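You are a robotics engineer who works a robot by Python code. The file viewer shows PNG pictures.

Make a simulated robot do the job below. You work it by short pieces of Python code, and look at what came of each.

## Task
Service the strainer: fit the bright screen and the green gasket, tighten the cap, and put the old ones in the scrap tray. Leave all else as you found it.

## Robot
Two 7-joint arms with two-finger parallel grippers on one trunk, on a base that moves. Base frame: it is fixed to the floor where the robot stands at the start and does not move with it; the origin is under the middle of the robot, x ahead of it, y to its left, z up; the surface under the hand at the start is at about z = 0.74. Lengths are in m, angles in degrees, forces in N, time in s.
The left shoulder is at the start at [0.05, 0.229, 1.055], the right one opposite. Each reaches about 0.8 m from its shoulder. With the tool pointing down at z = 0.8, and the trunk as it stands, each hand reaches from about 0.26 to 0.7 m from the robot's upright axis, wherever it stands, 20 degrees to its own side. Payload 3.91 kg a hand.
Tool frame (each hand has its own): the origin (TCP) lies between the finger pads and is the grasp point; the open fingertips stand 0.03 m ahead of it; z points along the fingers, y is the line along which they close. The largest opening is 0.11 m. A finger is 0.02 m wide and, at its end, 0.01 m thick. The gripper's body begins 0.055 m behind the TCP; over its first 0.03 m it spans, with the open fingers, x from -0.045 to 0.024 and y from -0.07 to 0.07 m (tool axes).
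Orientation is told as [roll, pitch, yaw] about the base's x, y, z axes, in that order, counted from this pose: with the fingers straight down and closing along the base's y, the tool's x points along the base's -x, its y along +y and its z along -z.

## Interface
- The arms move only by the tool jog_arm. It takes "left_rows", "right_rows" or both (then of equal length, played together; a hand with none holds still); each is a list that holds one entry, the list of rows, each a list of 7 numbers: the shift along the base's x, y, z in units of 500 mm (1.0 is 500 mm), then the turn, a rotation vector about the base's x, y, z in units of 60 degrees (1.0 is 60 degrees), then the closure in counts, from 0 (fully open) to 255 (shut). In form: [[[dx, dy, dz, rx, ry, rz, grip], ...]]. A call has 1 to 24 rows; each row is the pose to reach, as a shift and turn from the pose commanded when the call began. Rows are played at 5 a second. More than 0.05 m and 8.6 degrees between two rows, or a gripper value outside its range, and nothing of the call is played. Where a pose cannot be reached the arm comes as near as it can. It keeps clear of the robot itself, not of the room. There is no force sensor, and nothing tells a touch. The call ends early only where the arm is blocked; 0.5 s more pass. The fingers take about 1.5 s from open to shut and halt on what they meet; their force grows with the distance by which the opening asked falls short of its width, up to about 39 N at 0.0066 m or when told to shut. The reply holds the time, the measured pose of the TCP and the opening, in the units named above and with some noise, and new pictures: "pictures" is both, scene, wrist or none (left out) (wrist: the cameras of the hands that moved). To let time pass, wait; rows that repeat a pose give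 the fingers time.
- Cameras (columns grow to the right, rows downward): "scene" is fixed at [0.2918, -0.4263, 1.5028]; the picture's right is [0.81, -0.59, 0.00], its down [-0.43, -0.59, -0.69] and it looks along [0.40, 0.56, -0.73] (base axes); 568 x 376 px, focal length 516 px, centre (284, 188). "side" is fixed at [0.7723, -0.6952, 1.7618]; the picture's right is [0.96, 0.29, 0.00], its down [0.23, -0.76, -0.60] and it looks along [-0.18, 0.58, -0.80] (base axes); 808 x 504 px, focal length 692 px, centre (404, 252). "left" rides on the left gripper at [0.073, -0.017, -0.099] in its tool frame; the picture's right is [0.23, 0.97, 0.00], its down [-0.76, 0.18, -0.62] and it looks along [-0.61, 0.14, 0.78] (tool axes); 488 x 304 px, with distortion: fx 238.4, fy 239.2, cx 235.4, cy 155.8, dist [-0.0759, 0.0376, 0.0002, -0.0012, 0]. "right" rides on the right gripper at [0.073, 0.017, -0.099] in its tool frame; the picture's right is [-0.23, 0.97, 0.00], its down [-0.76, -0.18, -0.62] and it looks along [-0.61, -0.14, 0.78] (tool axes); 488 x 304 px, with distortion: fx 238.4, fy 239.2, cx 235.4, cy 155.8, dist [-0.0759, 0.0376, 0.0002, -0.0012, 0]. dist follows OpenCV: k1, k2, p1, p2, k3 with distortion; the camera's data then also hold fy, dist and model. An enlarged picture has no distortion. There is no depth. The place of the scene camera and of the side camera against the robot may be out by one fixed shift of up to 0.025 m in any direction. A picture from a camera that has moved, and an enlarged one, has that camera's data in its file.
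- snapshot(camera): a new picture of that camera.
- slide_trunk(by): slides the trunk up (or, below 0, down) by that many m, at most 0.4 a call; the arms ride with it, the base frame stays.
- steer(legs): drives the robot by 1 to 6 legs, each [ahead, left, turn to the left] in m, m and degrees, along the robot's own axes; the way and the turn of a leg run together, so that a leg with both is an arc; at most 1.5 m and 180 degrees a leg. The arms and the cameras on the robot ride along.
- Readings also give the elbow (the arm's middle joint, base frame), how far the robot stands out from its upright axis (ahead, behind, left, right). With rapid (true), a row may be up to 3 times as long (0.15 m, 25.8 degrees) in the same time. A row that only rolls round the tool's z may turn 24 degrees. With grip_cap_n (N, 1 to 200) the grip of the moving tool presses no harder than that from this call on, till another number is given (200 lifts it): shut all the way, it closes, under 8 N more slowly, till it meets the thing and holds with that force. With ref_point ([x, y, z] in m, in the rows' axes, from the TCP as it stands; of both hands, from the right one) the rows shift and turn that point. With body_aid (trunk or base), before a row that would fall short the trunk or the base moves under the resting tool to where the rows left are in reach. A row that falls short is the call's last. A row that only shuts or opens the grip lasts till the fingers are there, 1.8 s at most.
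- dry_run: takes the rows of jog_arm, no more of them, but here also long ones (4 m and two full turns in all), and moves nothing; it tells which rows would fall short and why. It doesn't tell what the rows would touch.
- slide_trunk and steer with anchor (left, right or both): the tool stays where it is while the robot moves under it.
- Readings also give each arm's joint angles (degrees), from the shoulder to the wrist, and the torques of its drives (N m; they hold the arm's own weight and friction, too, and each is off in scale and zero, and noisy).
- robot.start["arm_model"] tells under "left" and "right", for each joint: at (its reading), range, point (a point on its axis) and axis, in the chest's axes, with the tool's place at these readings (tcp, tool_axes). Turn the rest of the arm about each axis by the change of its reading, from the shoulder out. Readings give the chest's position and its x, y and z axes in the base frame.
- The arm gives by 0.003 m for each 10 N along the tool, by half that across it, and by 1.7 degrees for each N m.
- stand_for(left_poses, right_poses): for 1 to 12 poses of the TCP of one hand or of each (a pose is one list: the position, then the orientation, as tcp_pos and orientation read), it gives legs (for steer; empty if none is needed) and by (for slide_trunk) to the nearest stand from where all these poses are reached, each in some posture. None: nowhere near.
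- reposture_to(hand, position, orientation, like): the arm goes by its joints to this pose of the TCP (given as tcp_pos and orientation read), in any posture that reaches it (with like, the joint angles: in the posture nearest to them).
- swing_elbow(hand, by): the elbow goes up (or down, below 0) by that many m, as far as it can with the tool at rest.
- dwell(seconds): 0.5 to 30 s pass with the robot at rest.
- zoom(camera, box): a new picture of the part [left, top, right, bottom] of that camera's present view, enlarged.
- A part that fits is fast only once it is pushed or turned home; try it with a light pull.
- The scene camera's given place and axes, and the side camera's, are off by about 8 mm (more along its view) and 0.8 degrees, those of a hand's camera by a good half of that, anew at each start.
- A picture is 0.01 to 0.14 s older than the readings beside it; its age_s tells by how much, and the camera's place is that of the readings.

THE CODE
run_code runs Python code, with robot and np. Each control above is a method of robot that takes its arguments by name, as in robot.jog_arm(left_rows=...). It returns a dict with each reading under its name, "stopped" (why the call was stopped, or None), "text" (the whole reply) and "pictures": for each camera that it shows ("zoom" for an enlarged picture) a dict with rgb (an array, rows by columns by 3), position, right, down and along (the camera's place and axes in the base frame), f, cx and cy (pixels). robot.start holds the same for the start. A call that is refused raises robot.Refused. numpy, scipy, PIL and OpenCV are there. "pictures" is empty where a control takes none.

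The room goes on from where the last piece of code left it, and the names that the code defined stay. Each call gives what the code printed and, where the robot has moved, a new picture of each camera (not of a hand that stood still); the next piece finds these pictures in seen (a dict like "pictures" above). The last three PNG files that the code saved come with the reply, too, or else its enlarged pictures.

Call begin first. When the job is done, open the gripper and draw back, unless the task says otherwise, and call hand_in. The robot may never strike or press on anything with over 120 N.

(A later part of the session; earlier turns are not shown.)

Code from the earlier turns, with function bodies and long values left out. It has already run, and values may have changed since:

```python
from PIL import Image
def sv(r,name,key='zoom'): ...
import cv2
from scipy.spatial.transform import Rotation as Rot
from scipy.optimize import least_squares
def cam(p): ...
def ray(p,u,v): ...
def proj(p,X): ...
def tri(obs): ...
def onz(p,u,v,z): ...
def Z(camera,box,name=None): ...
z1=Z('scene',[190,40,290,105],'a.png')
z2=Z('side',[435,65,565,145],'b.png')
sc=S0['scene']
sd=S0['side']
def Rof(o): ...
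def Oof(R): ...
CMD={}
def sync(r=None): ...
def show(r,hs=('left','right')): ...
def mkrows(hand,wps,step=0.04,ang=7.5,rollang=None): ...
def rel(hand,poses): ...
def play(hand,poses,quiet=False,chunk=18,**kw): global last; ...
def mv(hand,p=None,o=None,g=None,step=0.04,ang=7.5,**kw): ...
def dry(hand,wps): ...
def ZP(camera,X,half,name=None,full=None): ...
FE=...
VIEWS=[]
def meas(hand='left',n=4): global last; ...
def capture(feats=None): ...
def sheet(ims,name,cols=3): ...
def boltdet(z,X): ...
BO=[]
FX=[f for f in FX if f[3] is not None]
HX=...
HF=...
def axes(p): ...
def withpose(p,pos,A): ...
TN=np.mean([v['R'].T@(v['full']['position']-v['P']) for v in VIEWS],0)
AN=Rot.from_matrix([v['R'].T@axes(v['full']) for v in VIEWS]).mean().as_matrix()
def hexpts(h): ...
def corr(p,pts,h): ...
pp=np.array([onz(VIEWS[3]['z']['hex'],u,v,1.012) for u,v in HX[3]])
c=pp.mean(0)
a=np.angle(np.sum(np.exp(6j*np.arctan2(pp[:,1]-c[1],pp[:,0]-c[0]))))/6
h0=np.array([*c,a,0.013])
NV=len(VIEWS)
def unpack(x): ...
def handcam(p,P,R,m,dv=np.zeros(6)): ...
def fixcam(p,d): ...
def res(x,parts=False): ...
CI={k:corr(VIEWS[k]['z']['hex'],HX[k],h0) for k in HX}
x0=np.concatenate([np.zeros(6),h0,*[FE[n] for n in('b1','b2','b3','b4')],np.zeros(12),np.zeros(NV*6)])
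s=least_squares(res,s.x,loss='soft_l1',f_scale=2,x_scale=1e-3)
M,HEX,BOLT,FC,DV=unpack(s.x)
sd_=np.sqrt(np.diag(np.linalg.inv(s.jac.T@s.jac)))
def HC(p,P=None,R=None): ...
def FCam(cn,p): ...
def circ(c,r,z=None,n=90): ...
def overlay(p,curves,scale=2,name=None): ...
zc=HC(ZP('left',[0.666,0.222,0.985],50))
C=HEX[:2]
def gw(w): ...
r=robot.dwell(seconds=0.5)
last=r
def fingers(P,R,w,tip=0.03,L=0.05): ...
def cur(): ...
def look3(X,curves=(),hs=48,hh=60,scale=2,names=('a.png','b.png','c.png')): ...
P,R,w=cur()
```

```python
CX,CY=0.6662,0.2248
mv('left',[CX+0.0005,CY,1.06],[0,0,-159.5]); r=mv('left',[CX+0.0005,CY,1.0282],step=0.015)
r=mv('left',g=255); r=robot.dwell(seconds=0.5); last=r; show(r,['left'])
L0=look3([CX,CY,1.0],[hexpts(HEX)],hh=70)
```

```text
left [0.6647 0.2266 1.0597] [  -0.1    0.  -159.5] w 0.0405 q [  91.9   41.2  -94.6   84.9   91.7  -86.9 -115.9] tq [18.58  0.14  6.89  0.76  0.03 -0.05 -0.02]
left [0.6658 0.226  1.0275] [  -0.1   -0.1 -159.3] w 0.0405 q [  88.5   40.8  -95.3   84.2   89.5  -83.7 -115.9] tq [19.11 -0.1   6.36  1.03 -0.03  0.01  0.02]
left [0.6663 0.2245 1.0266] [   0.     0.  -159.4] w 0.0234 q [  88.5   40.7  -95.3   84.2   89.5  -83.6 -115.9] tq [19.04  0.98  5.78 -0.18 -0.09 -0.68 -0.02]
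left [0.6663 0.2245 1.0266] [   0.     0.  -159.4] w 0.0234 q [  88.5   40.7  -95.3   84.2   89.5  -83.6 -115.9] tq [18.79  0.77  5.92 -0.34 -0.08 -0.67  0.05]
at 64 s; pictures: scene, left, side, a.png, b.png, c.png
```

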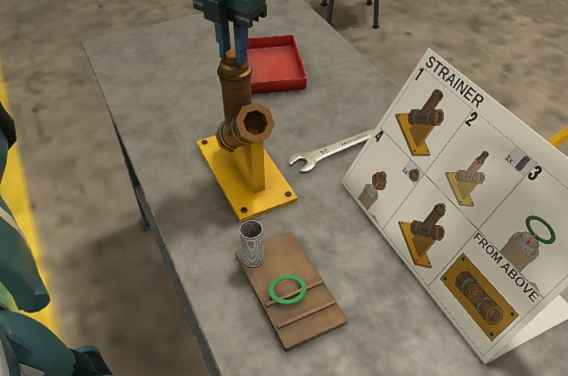

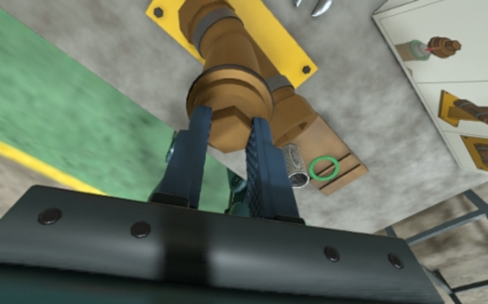

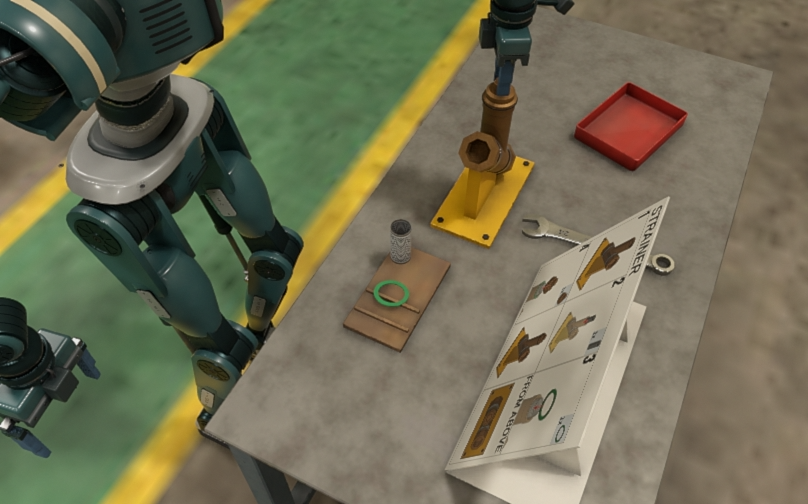

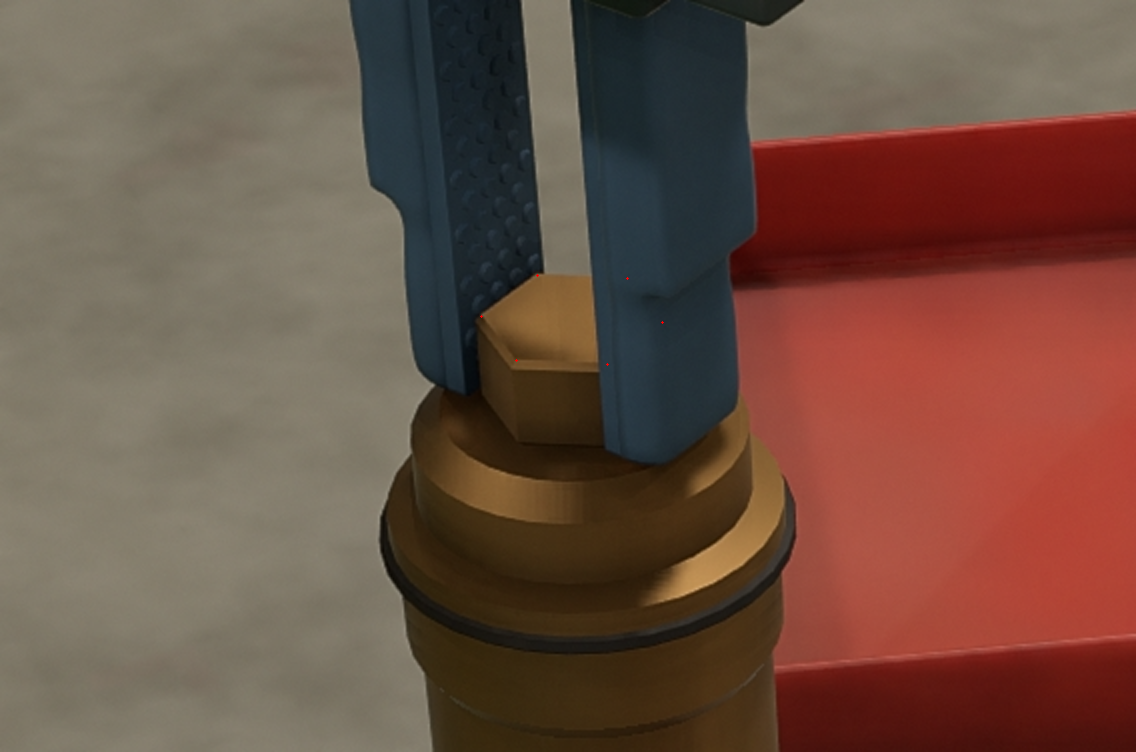

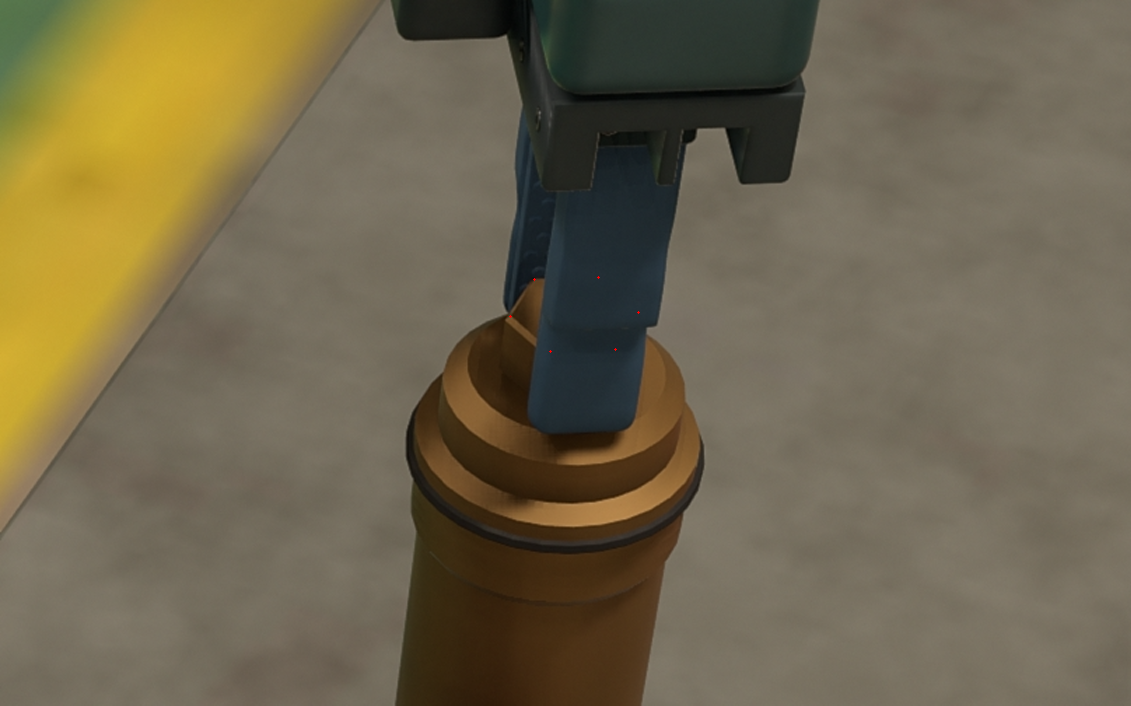

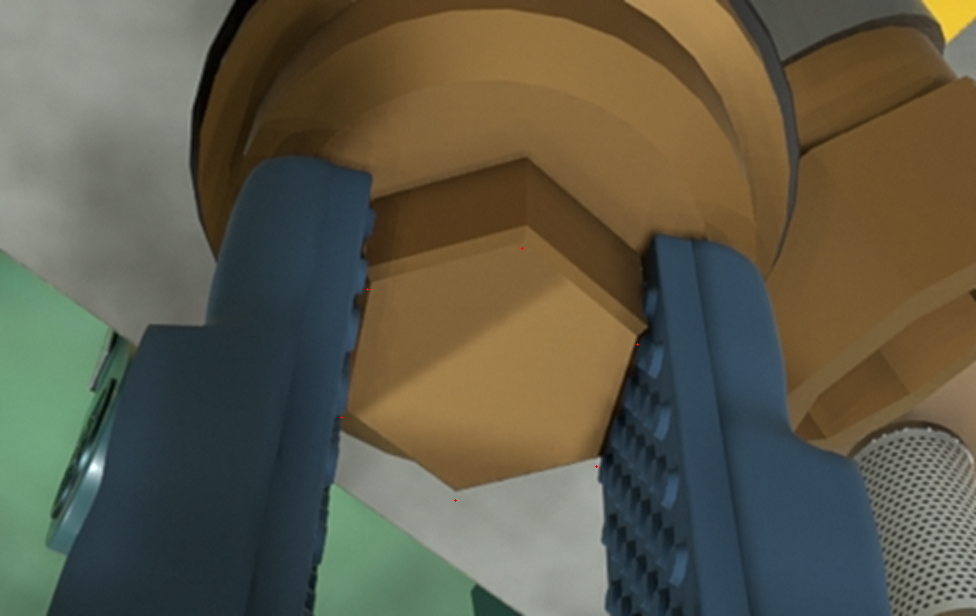

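```python
def turn(dyaw,step=2,dz_per_turn=0.0,tmax=3.0,wmax=None,pr=True):
    n=max(1,int(round(abs(dyaw)/step))); out=[]
    for i in range(n):
        p,R=CMD['left']; d=dyaw/n
        r=mv('left',p+[0,0,dz_per_turn*d/360],Rot.from_euler('z',d,degrees=True).as_matrix()@R,quiet=True)
        tq=r['left_joint torques']; 
        if pr: print(round(Oof(CMD['left'][1])[2],1),r['left_orientation'],r['left_tcp_pos'],'w',r['left_width'],'tq',tq)
        if abs(tq[6])>tmax or (wmax and r['left_width']>wmax): print('limit'); break
    return r
turn(12,2,wmax=0.0255)
L=look3([CX,CY,1.0],[hexpts(HEX)],hh=70)
```

```text
-157.5 [0.1, 0.0, -158.7] [0.6661, 0.2245, 1.0266] w 0.0234 tq [18.4, 2.09, 6.26, -0.53, -0.04, -0.59, 0.49]
-155.5 [0.0, -0.1, -157.4] [0.6661, 0.2244, 1.0266] w 0.0239 tq [20.25, 0.94, 7.24, -1.99, -0.04, -0.33, 0.74]
-153.5 [0.1, -0.2, -155.2] [0.6665, 0.2246, 1.0266] w 0.0243 tq [20.24, 1.82, 7.24, -1.7, -0.12, -0.29, 0.72]
-151.5 [0.1, -0.2, -152.7] [0.6666, 0.2247, 1.0267] w 0.0243 tq [22.67, 1.28, 7.56, 0.39, 0.08, -0.18, 0.56]
-149.5 [0.1, -0.2, -150.8] [0.6667, 0.2247, 1.0267] w 0.0246 tq [20.45, 0.3, 7.5, -1.01, 0.06, -0.08, 0.61]
-147.5 [0.2, -0.1, -149.0] [0.6667, 0.2248, 1.0268] w 0.0251 tq [20.1, 0.61, 7.73, -0.53, 0.08, -0.05, 0.59]
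at 67 s; pictures: scene, left, side, a.png, b.png, c.png
```

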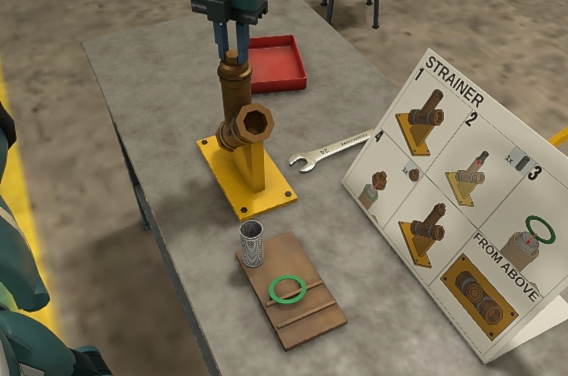

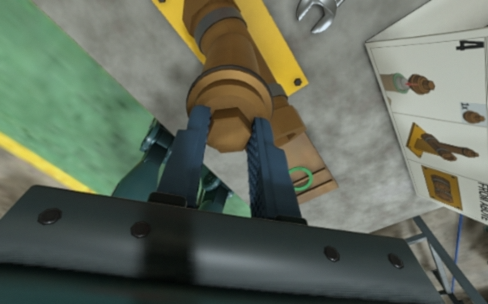

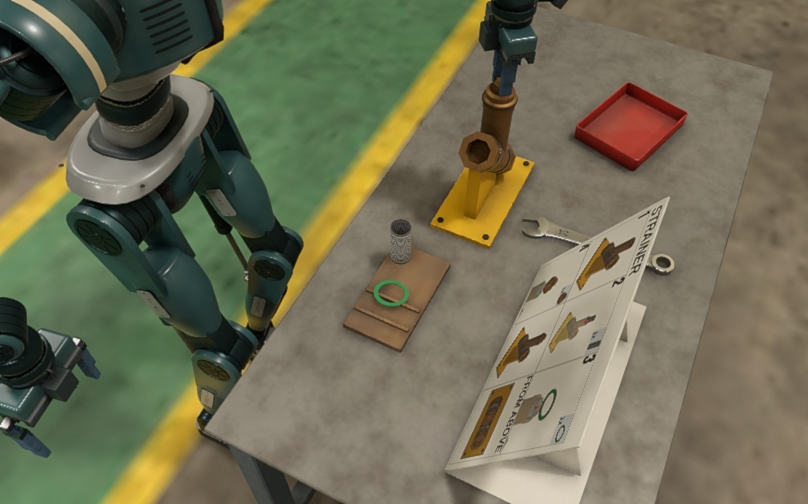

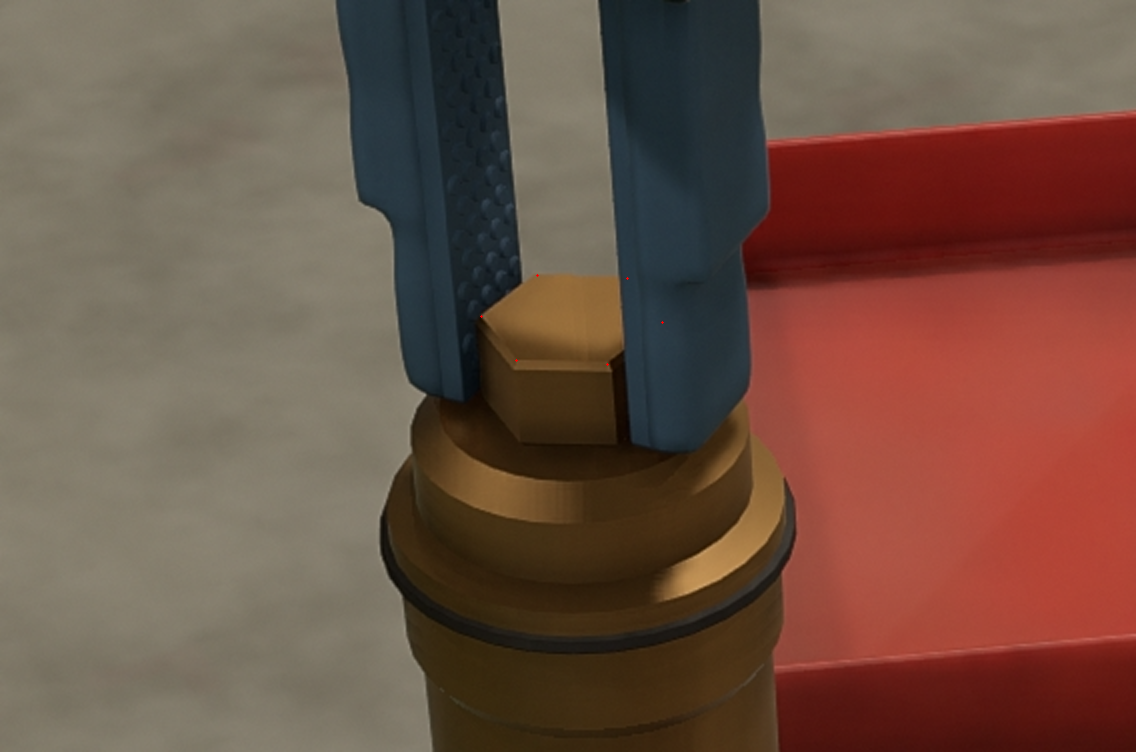

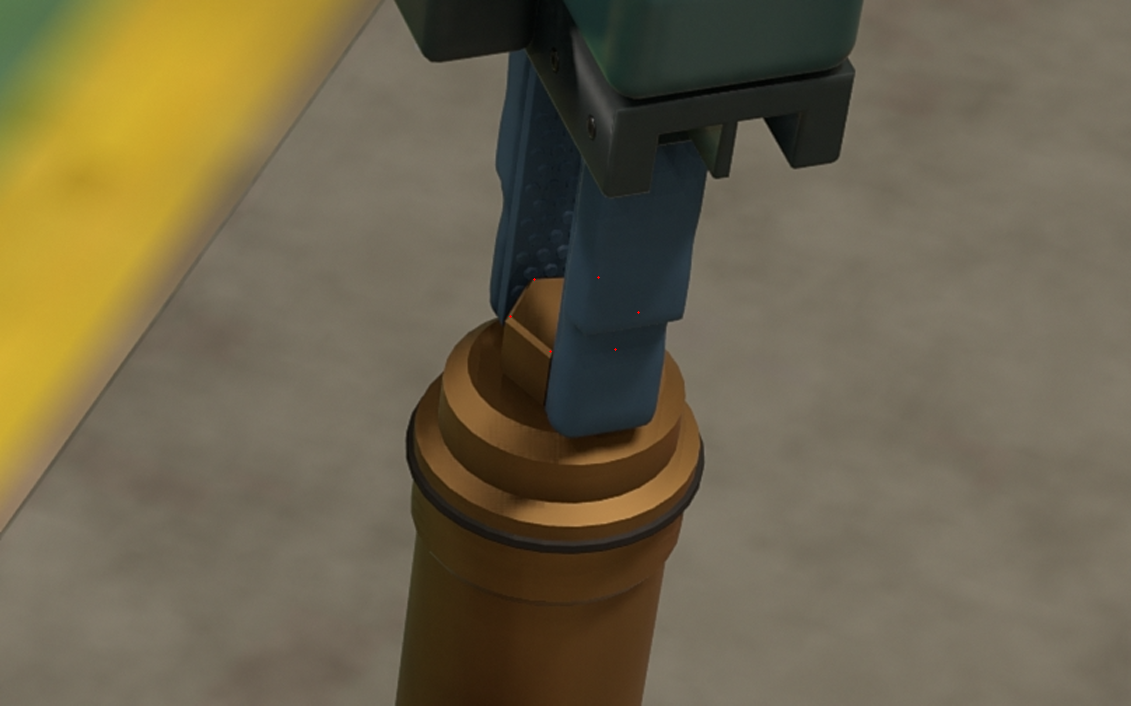

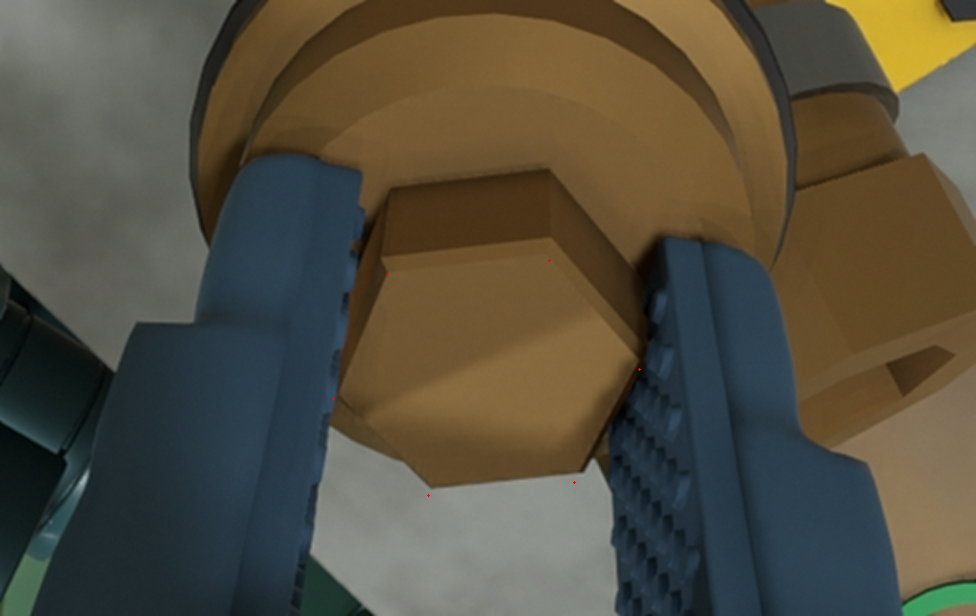

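```python
mv('left',None,[0,0,-159.5],quiet=True); mv('left',g=gw(0.07),quiet=True); mv('left',[CX+0.0005,CY,1.05])
C=np.array([0.666,0.2248])
cs=[circ(C,0.0193,0.9963),circ(C,0.0238,0.9923),circ(C,0.0238,0.9810),circ(C,0.0287,0.9790),circ(C,0.030,0.9752),circ(C,0.030,0.9725),circ(C,0.028,0.960)]
L=look3([CX,CY,0.985],cs,hh=70)
```

```text
left [0.6666 0.2264 1.05  ] [   0.2    0.1 -159.6] w 0.0702 q [  89.5   41.1  -93.7   84.3   90.2  -85.8 -116.3] tq [19.75 -0.63  6.86  0.21  0.09 -0.09 -0.04]
at 70 s; pictures: scene, left, side, a.png, b.png, c.png
```

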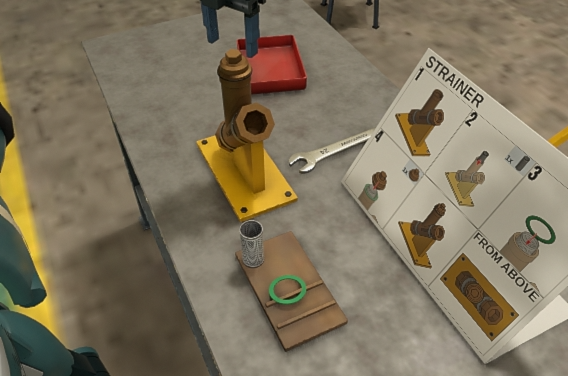

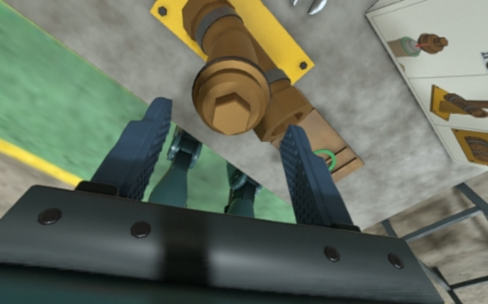

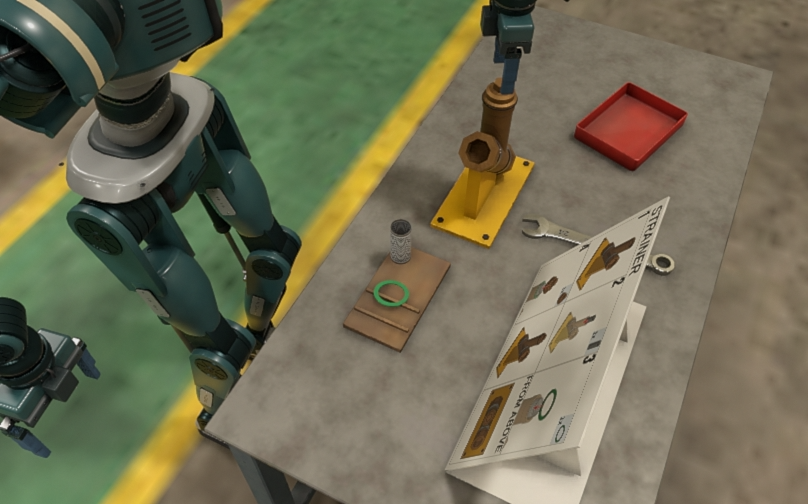

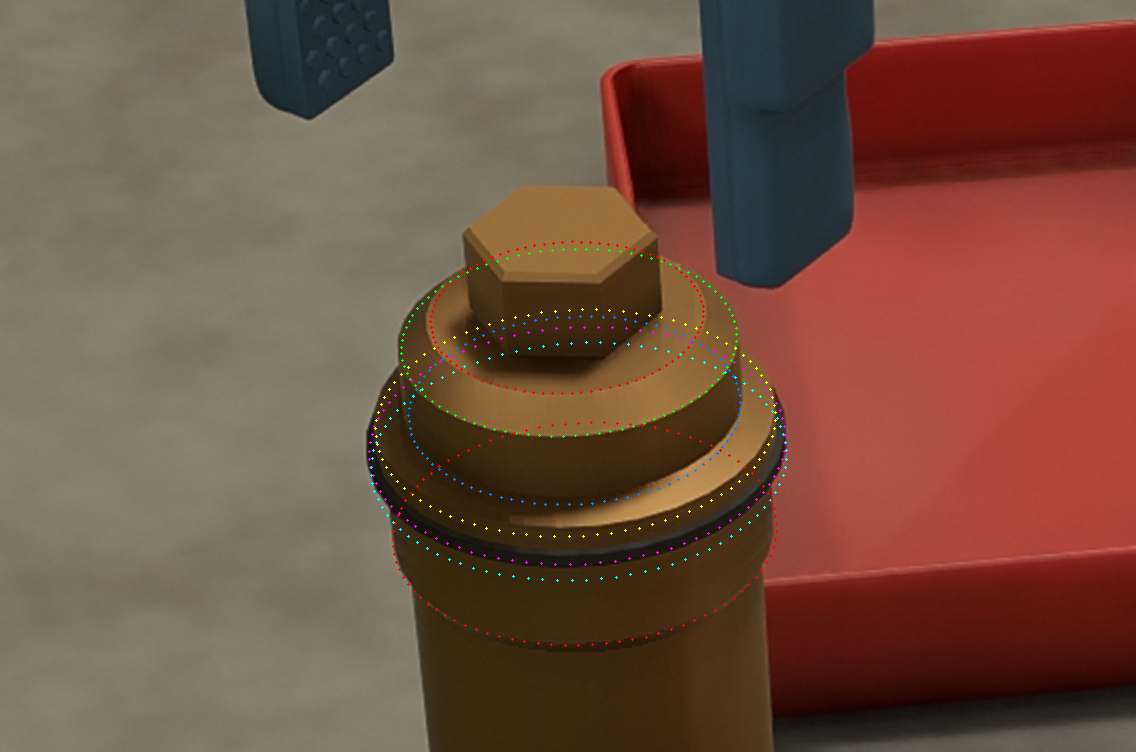

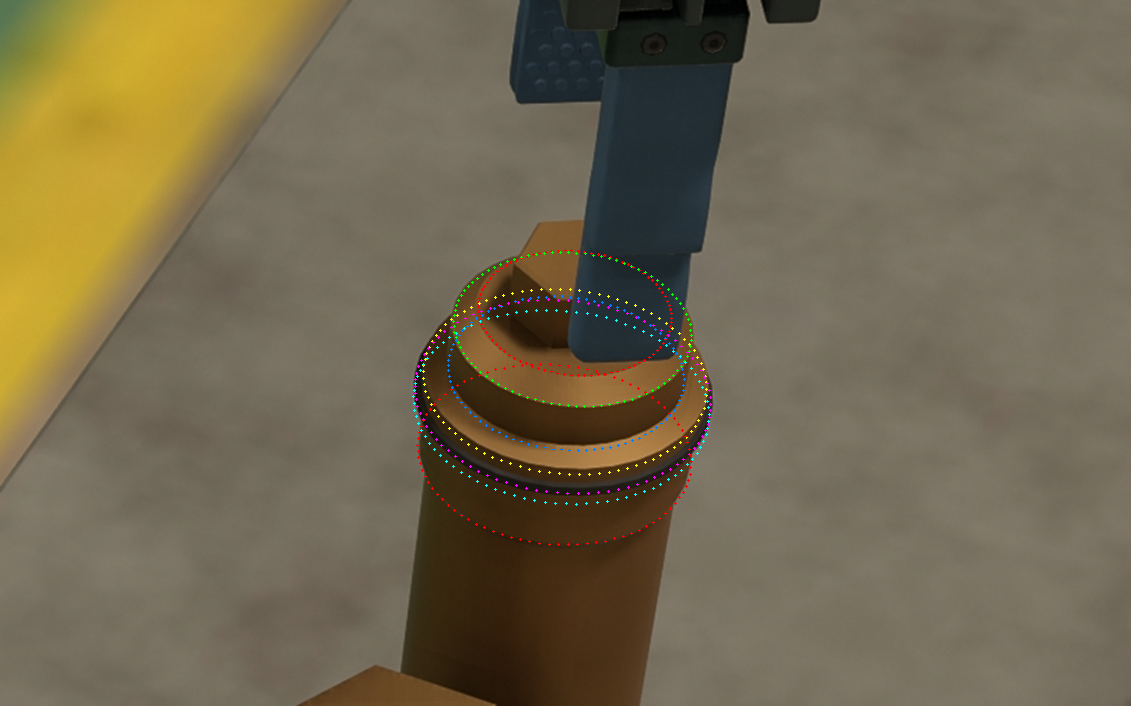

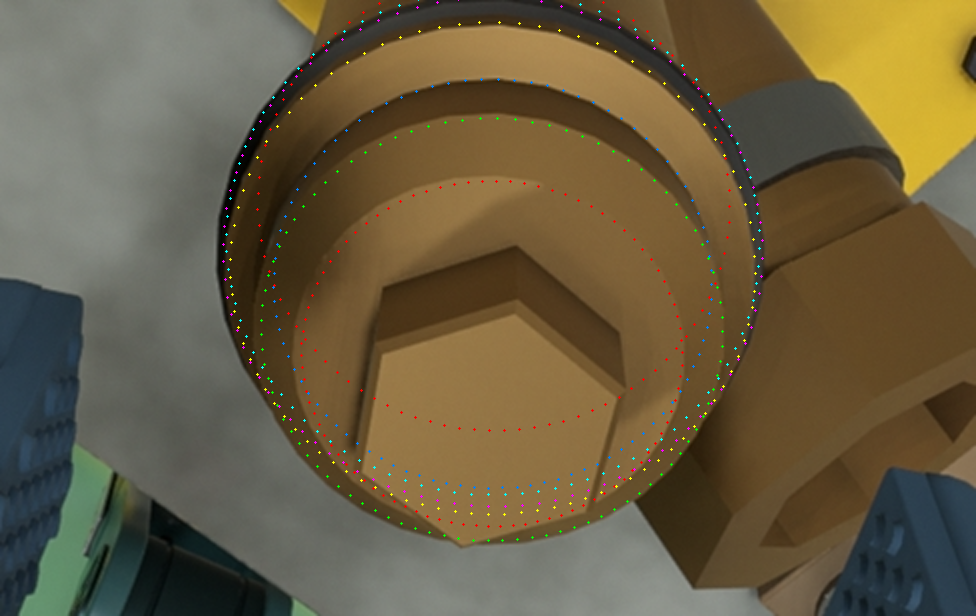

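```python
mv('left',[CX+0.0005,CY-0.0003,1.014],step=0.015); mv('left',g=255); 
turn(14,2)
L=look3([CX,CY,1.0],[hexpts(HEX)],hh=70)
```

```text
left [0.6669 0.2248 1.015 ] [   0.1    0.  -159.7] w 0.0702 q [  85.8   40.5  -94.5   83.6   87.8  -82.4 -116.2] tq [19.16  0.37  6.6   0.77  0.04  0.12  0.01]
left [0.6674 0.2249 1.0148] [   0.2    0.  -159.6] w 0.0472 q [  85.7   40.5  -94.4   83.4   87.8  -82.3 -116.3] tq [18.79  0.01  6.35  0.81  0.   -0.08  0.05]
-157.5 [0.2, -0.1, -158.5] [0.6674, 0.2249, 1.0148] w 0.0472 tq [18.77, 0.16, 6.74, 0.58, 0.09, -0.06, 0.35]
-155.5 [0.2, -0.1, -157.1] [0.6671, 0.2248, 1.0148] w 0.0472 tq [18.78, 0.95, 6.92, -0.02, 0.23, 0.13, 0.81]
-153.5 [0.2, 0.1, -155.3] [0.6669, 0.2247, 1.0148] w 0.0474 tq [18.57, 0.86, 6.75, -0.32, 0.15, 0.02, 0.73]
-151.5 [0.2, 0.1, -153.3] [0.6667, 0.2245, 1.0148] w 0.0477 tq [18.42, 1.09, 6.78, -0.09, 0.11, 0.01, 0.76]
-149.5 [0.0, 0.0, -151.0] [0.6673, 0.2247, 1.0148] w 0.0484 tq [18.41, -0.45, 7.07, 0.12, 0.2, 0.21, 0.65]
-147.5 [0.0, 0.2, -148.7] [0.6665, 0.2243, 1.0148] w 0.0484 tq [19.12, -0.61, 7.09, -0.1, 0.24, 0.67, 0.48]
-145.5 [0.0, 0.1, -146.7] [0.6672, 0.2246, 1.0148] w 0.0483 tq [18.48, 0.52, 6.94, 0.72, 0.22, 0.22, 0.51]
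at 76 s; pictures: scene, left, side, a.png, b.png, c.png
```

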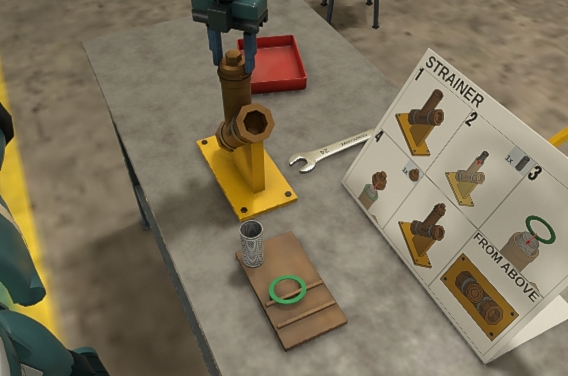

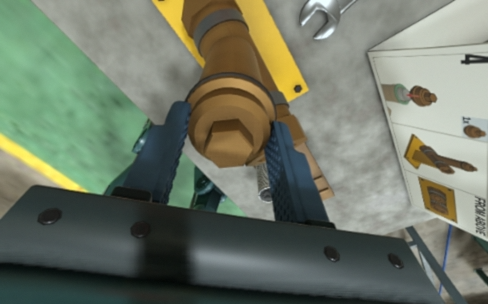

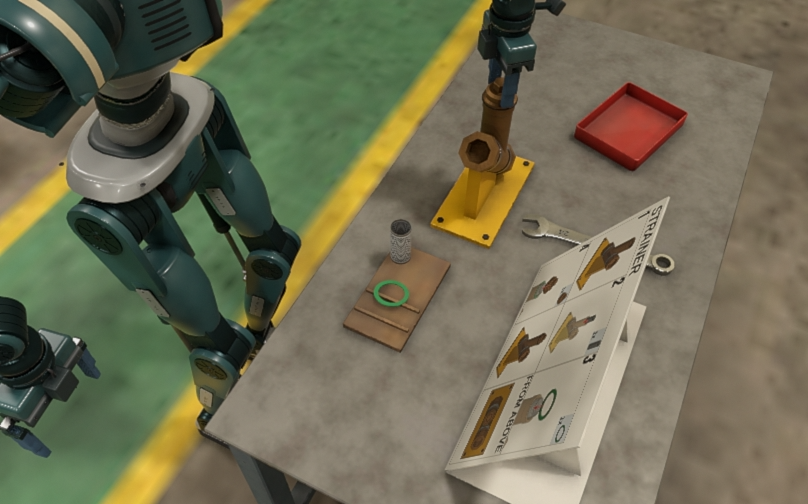

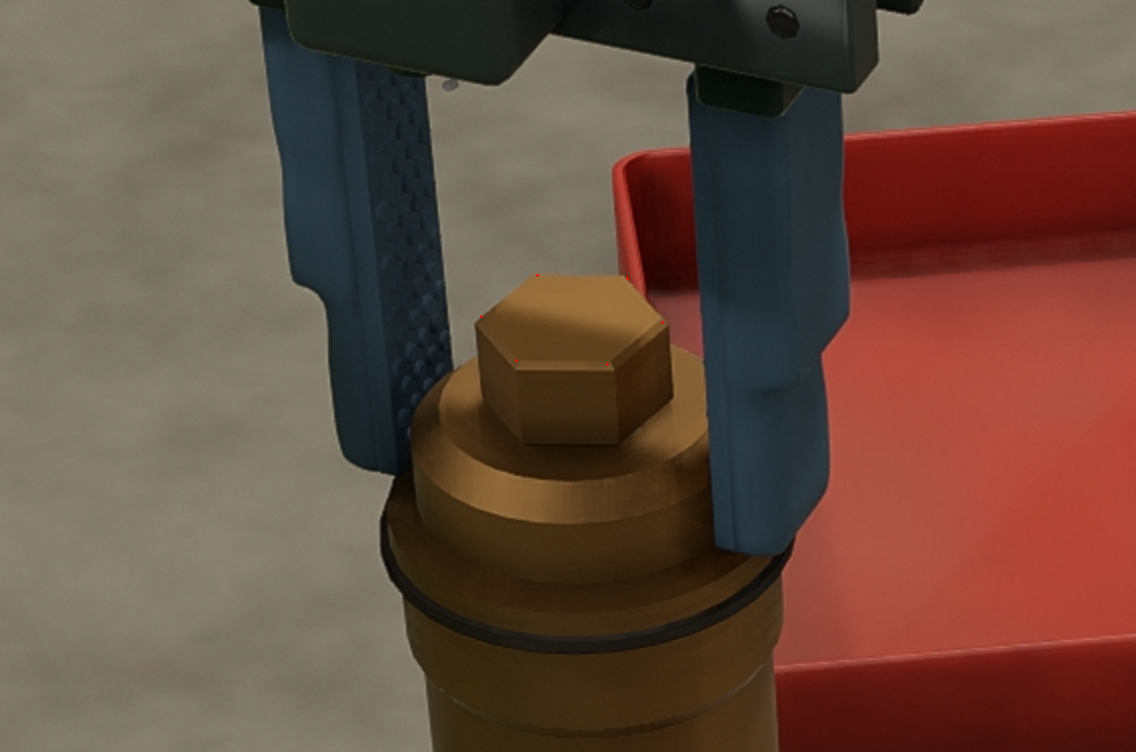

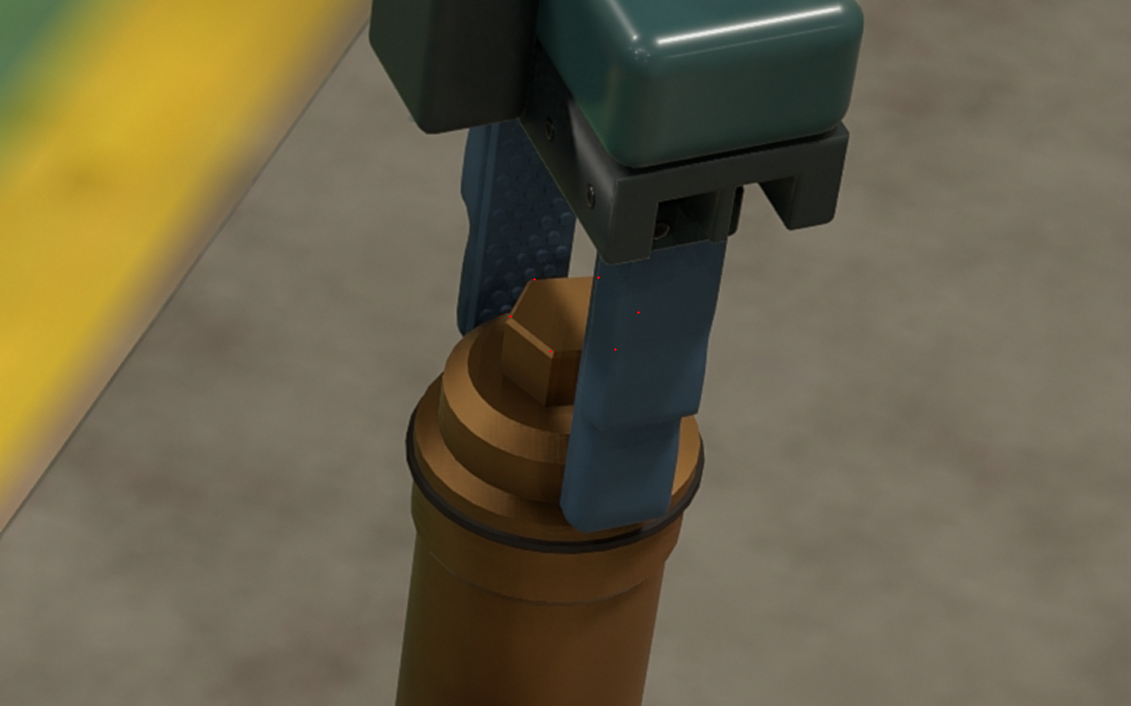

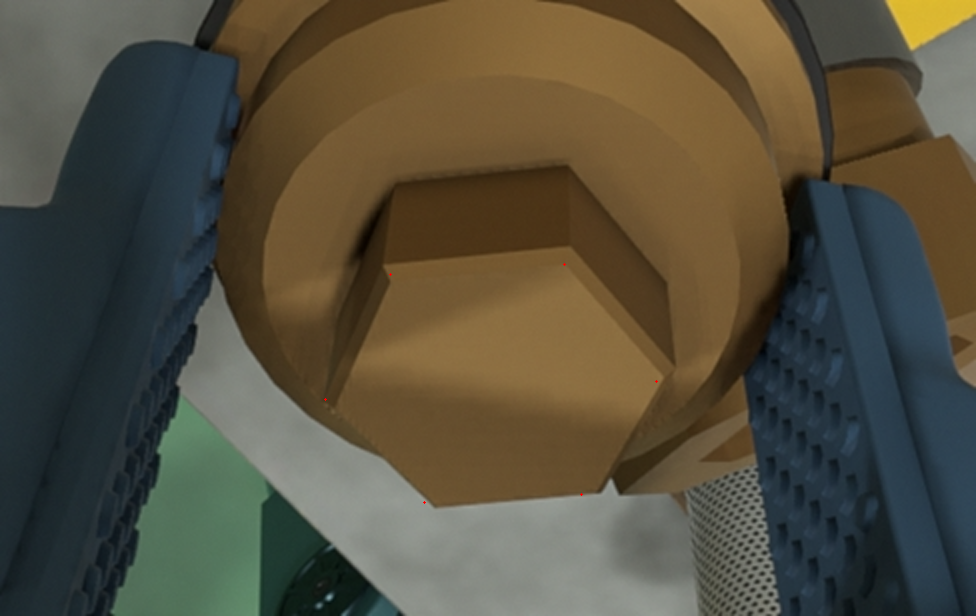

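```python
mv('left',g=gw(0.075),quiet=True); mv('left',[CX,CY,1.09],quiet=True); mv('left',[0.74,0.25,1.09],[0,0,-110],g=0)
full=robot.snapshot(camera='left')['pictures']['left']; Wf1=HC(full)
Wa1=HC(ZP('left',[0.775,0.168,0.745],41,full=Wf1)); Wb1=HC(ZP('left',[1.005,0.155,0.745],41,full=Wf1)); Wc1=HC(ZP('left',[0.89,0.16,0.745],100,full=Wf1))
sheet([cv2.resize(x['rgb'],(732,456)) for x in (Wa1,Wb1,Wc1,Wf1)],'a.png',2)
Ws=FCam('scene',ZP('scene',[0.80,0.165,0.765],48,'b.png')); Wd=FCam('side',ZP('side',[0.88,0.165,0.765],90,'c.png'))
for x in (Wa1,Wb1,Wc1): print(x['rgb'].shape)
```

```text
left [0.7398 0.2505 1.0909] [   0.    -0.1 -109.9] w 0.11 q [ 90.9  31.3 -90.   59.   90.5 -90.8 -82.2] tq [21.43 -0.03  5.22  0.49 -0.01  0.02  0.01]
(308, 488, 3)
(308, 488, 3)
(308, 488, 3)
at 79 s; pictures: scene, left, side, a.png, b.png, c.png
```

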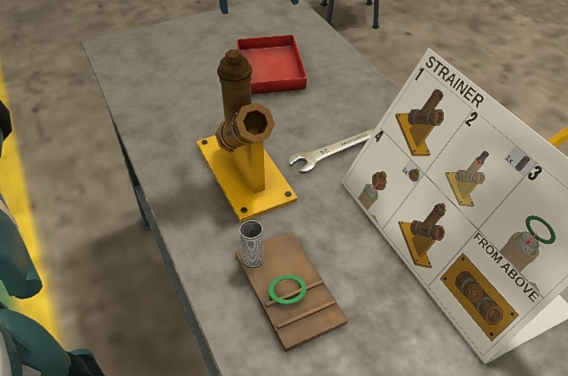

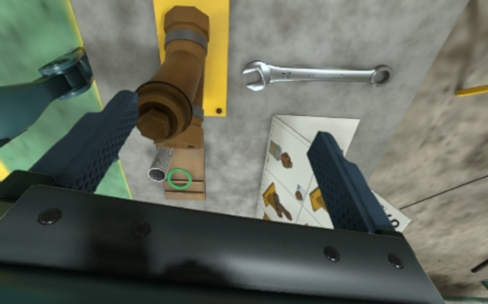

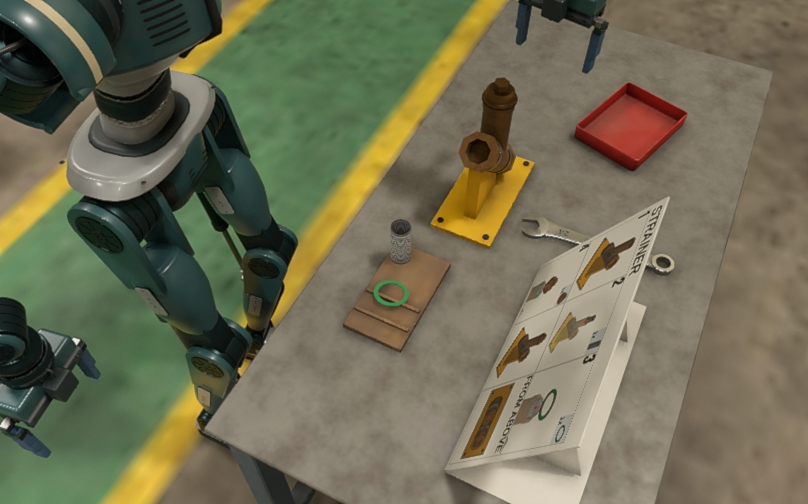

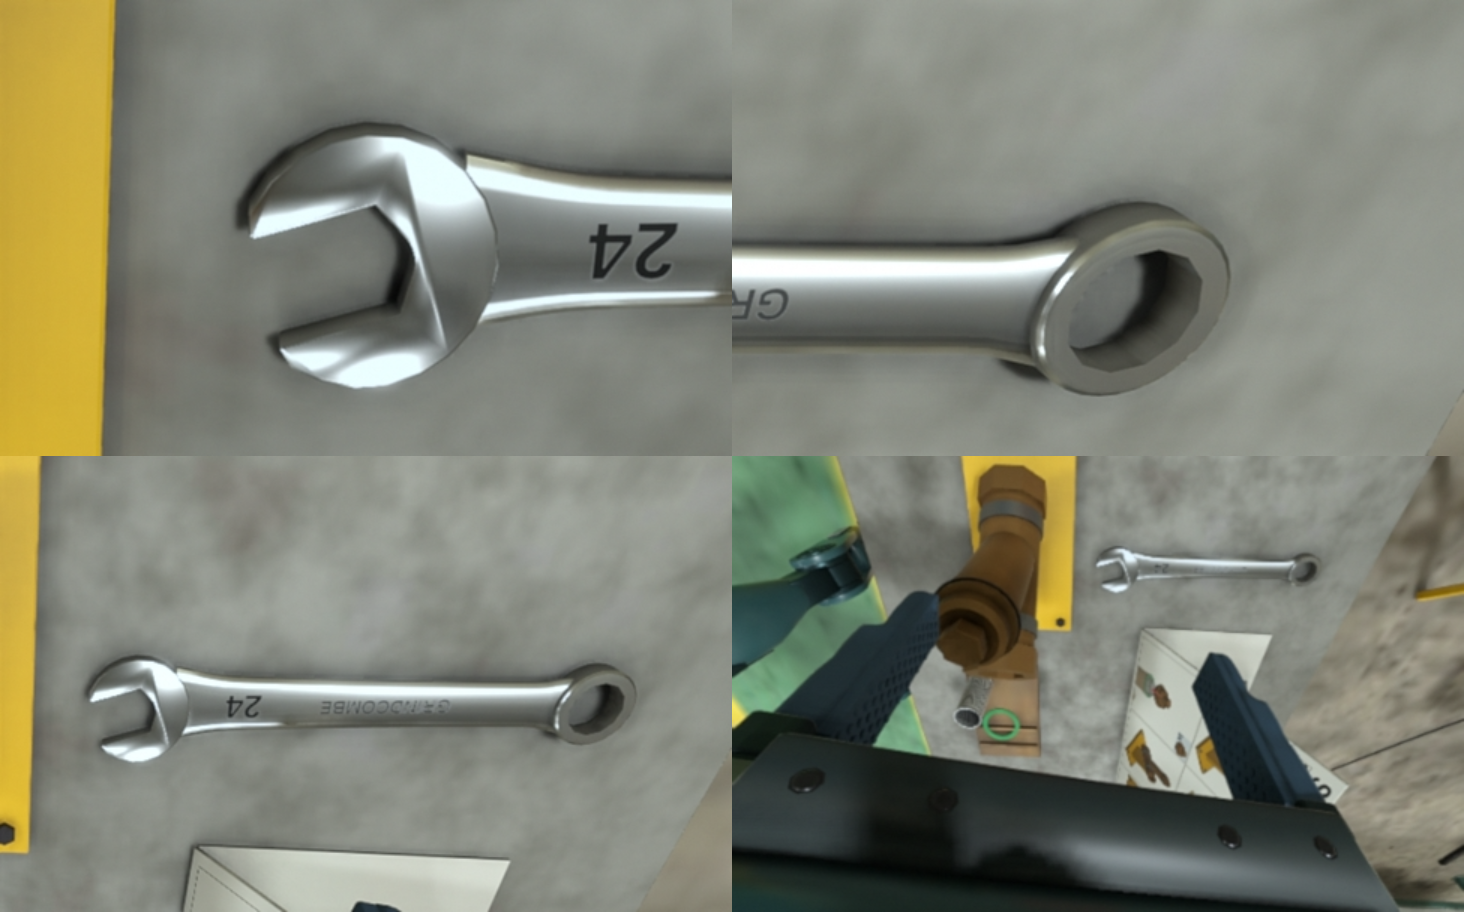

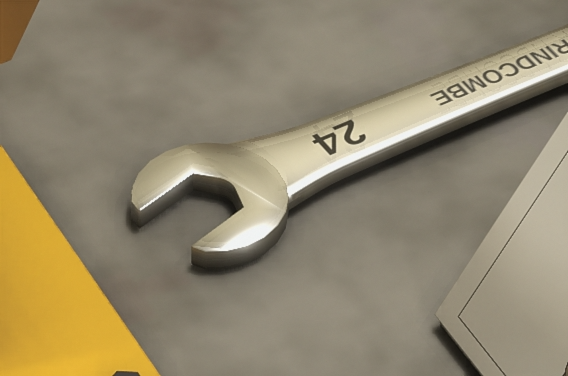

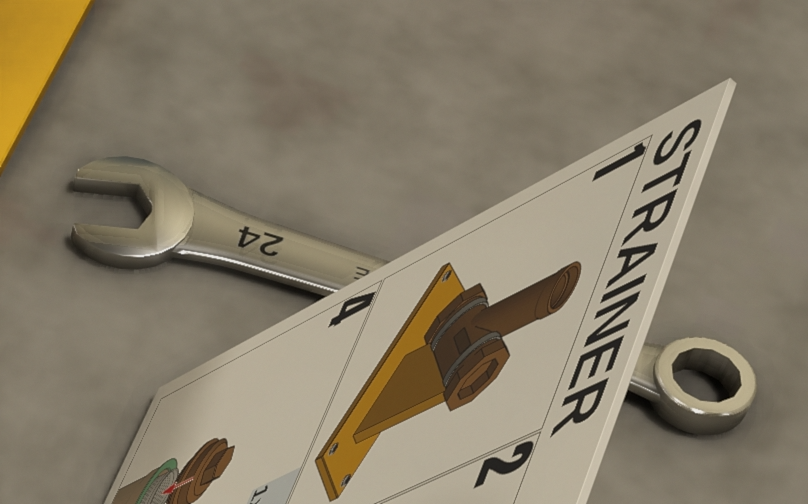

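```python
def us(u,v): return (u+.5)/1.5-.5,(v+.5)/1.4805-.5
J={}
for n,a,b,c in [('tA',(252,238),(139,211),(77,177)),('hA',(375,205),(193,174),(137,183)),('mid',(413,254),(228,180),(152,205)),('hB',(402,308),(243,208),(139,228)),('tB',(279,349),(192,247),(73,222))]:
    J[n],e=tri([(Wa1,*us(*a)),(Ws,*b),(Wd,*c)]); print(n,J[n],e)
RING,e=tri([(Wb1,*us(1136-732,312)),(Wd,705,375)]); print('ring',RING,e)
print('gap',np.linalg.norm(J['tA']-J['tB']),np.linalg.norm(J['hA']-J['hB']))
for a,b in(('tA','hA'),('tB','hB')): d=J[b]-J[a]; print(np.degrees(np.arctan2(d[1],d[0])),np.linalg.norm(d))
for u,v in[(270,680-456),(270,730-456),(400,680-456),(400,727-456),(520,682-456),(520,726-456)]: print(onz(Wc1,*us(u,v),0.746))
print('card foot',tri([(Wc1,*us(198,848-456)),(Ws,437,315)]), 'prop foot',onz(Wc1,*us(510,860-456),0.742))
print('card top',tri([(Wd,732,80),(FCam('scene',sc),429,49),(Wf1,411,221)]))
# plate bottom/table height
print('jaw bottom',tri([(Ws,139,226),(Wd,76,190)]))
sdc=FCam('side',sd); scc=FCam('scene',sc)
for u,v in[(206,432),(772,72),(510,0)]: print('table',onz(sdc,u,v,0.74))
for u,v in[(82,42),(222,375)]: print('table',onz(scc,u,v,0.74))
for n,(u,v) in dict(a=(629,82),b=(686,114),c=(634,161),d=(575,126)).items(): print('tray',n,onz(sdc,u,v,0.77))
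```

```text
tA [0.7488 0.1726 0.75  ] [0.0013, 0.0012, 0.0005]
hA [0.7744 0.1765 0.7504] [0.0016, 0.0007, 0.0012]
mid [0.782  0.1657 0.7514] [0.0013, 0.0009, 0.0006]
hB [0.7791 0.1534 0.7493] [0.0014, 0.001, 0.0008]
tB [0.7523 0.1476 0.7504] [0.0012, 0.0008, 0.0008]
ring [1.0083 0.1402 0.7568] [0.0015, 0.0015]
gap 0.025286424814330886 0.02353188625734587
8.51642069415227 0.025843118026491408
12.30419585764465 0.027417848937234757
[0.8433 0.1713 0.746 ]
[0.8444 0.1442 0.746 ]
[0.9104 0.1636 0.746 ]
[0.9138 0.1378 0.746 ]
[0.9726 0.1554 0.746 ]
[0.9779 0.131  0.746 ]
card foot (array([0.8035, 0.0764, 0.7455]), [0.0016, 0.0016]) prop foot [0.9928 0.0435 0.742 ]
card top (array([0.9487, 0.05  , 1.0053]), [0.0003, 0.0021, 0.0022])
jaw bottom (array([0.7494, 0.1748, 0.7398]), [0.0001, 0.0001])
table [ 0.3689 -0.3817  0.74  ]
table [1.21   0.7861 0.74  ]
table [0.5768 0.8913 0.74  ]
table [0.5789 0.8892 0.74  ]
table [ 0.4085 -0.1201  0.74  ]
tray a [0.896  0.6113 0.77  ]
tray b [1.0213 0.5408 0.77  ]
tray c [0.9303 0.3673 0.77  ]
tray d [0.8037 0.4343 0.77  ]
at 79 s; pictures: none, as the robot has not moved
```

```python
mv('left',[0.72,0.25,1.13],[0,0,-6.5])
r=robot.steer(legs=[[-0.02,0,0],[0,0,-60],[-0.168,0.149,0]],anchor='left'); last=r; print(r['text']); 
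```

```text
left [0.7194 0.2505 1.1297] [-0.1 -0.1 -6.6] w 0.11 q [ 94.5  34.7 -88.4  65.9  91.7 -95.2  24.8] tq [21.37 -0.84  5.66  1.12  0.06 -0.06  0.05]
time: 96.8
left_tcp_pos: [0.7216, 0.2503, 1.1291]
left_orientation: [-0.1, 0.0, -6.3]
left_width: 0.11
left_joint angles: [96.9, 113.6, -83.8, 121.5, 94.3, -101.9, 63.1]
left_joint torques: [1.0, -1.54, 5.83, 0.11, 0.08, 0.0, -0.04]
left_elbow: [0.5977, 0.5187, 1.2559]
right_tcp_pos: [-0.1859, -0.0689, 0.8791]
right_orientation: [-0.1, 0.0, -61.1]
right_width: 0.1099
right_joint angles: [43.4, 114.0, -115.5, 129.3, -135.3, 28.4, -141.7]
right_joint torques: [-1.67, 11.25, 1.05, 1.31, 0.05, 0.0, -0.01]
right_elbow: [-0.3023, -0.0047, 1.3424]
trunk travel left (down, up): [-0.486, 0.017]
robot x, y, heading: [0.1679, 0.2217, -61.2]
stands out: [0.302, 0.295, 0.575, 0.581]
chest position: [0.169, 0.2183, 1.2652]
chest axes: [[0.4826, -0.8759, -0.0002], [0.8759, 0.4826, 0.0001], [0.0, -0.0002, 1.0]]
at 97 s; pictures: scene, right, left, side
```

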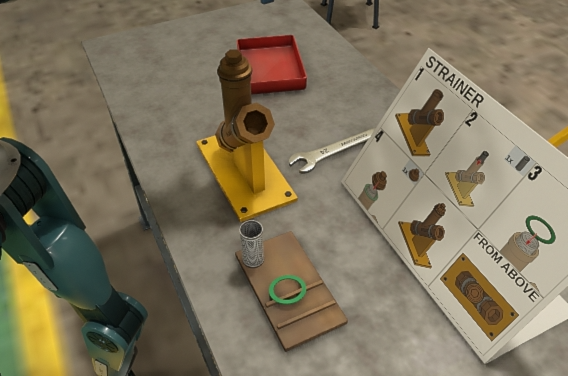

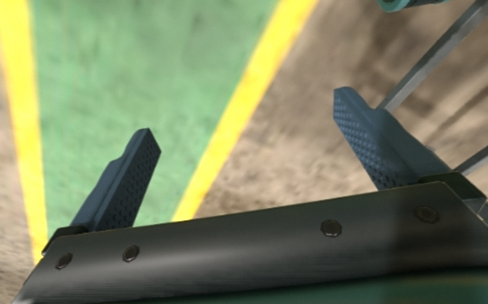

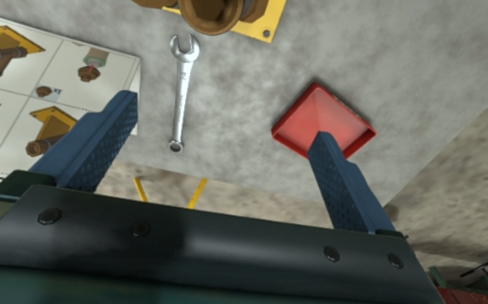

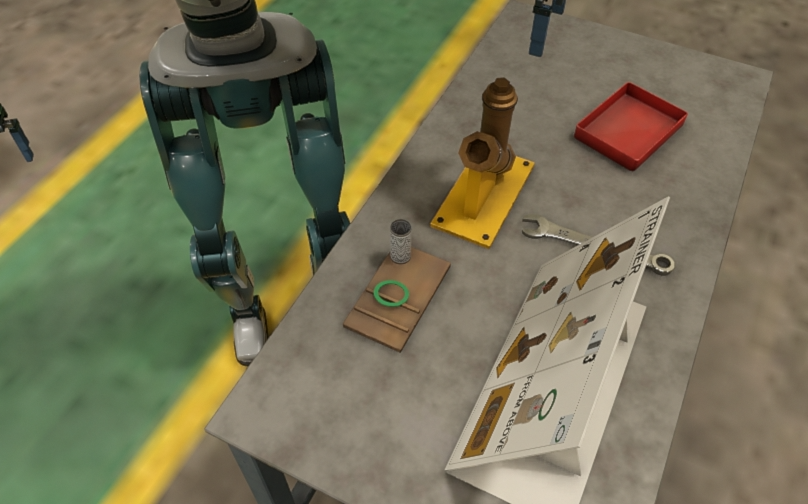

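```python
sync()
full=HC(robot.snapshot(camera='left')['pictures']['left'])
z=HC(ZP('left',BOLT['b4'],41,full=full)); c=boltdet(z,BOLT['b4']); print(c,proj(z,BOLT['b4']), onz(z,*c,BOLT['b4'][2])-BOLT['b4'])
Wa2=HC(ZP('left',[0.775,0.165,0.75],41,full=full)); overlay(Wa2,[np.array(list(J.values()))],2,'a.png')
P,R,w=cur(); z=FCam('side',ZP('side',P-[0,0,0.02],68,full=sdc)); overlay(z,fingers(P,R,w),1.4,'b.png')
dry('left',[([0.88,0.17,1.05],None),([0.895,0.1525,0.9],None),([0.895,0.1525,0.772],None)]);
```

```text
[243.2626 163.1951] [[244.5071 157.9752]] [ 0.0015 -0.0001  0.    ]
every row is in reach
at 97 s; pictures: scene, side, a.png, b.png
```

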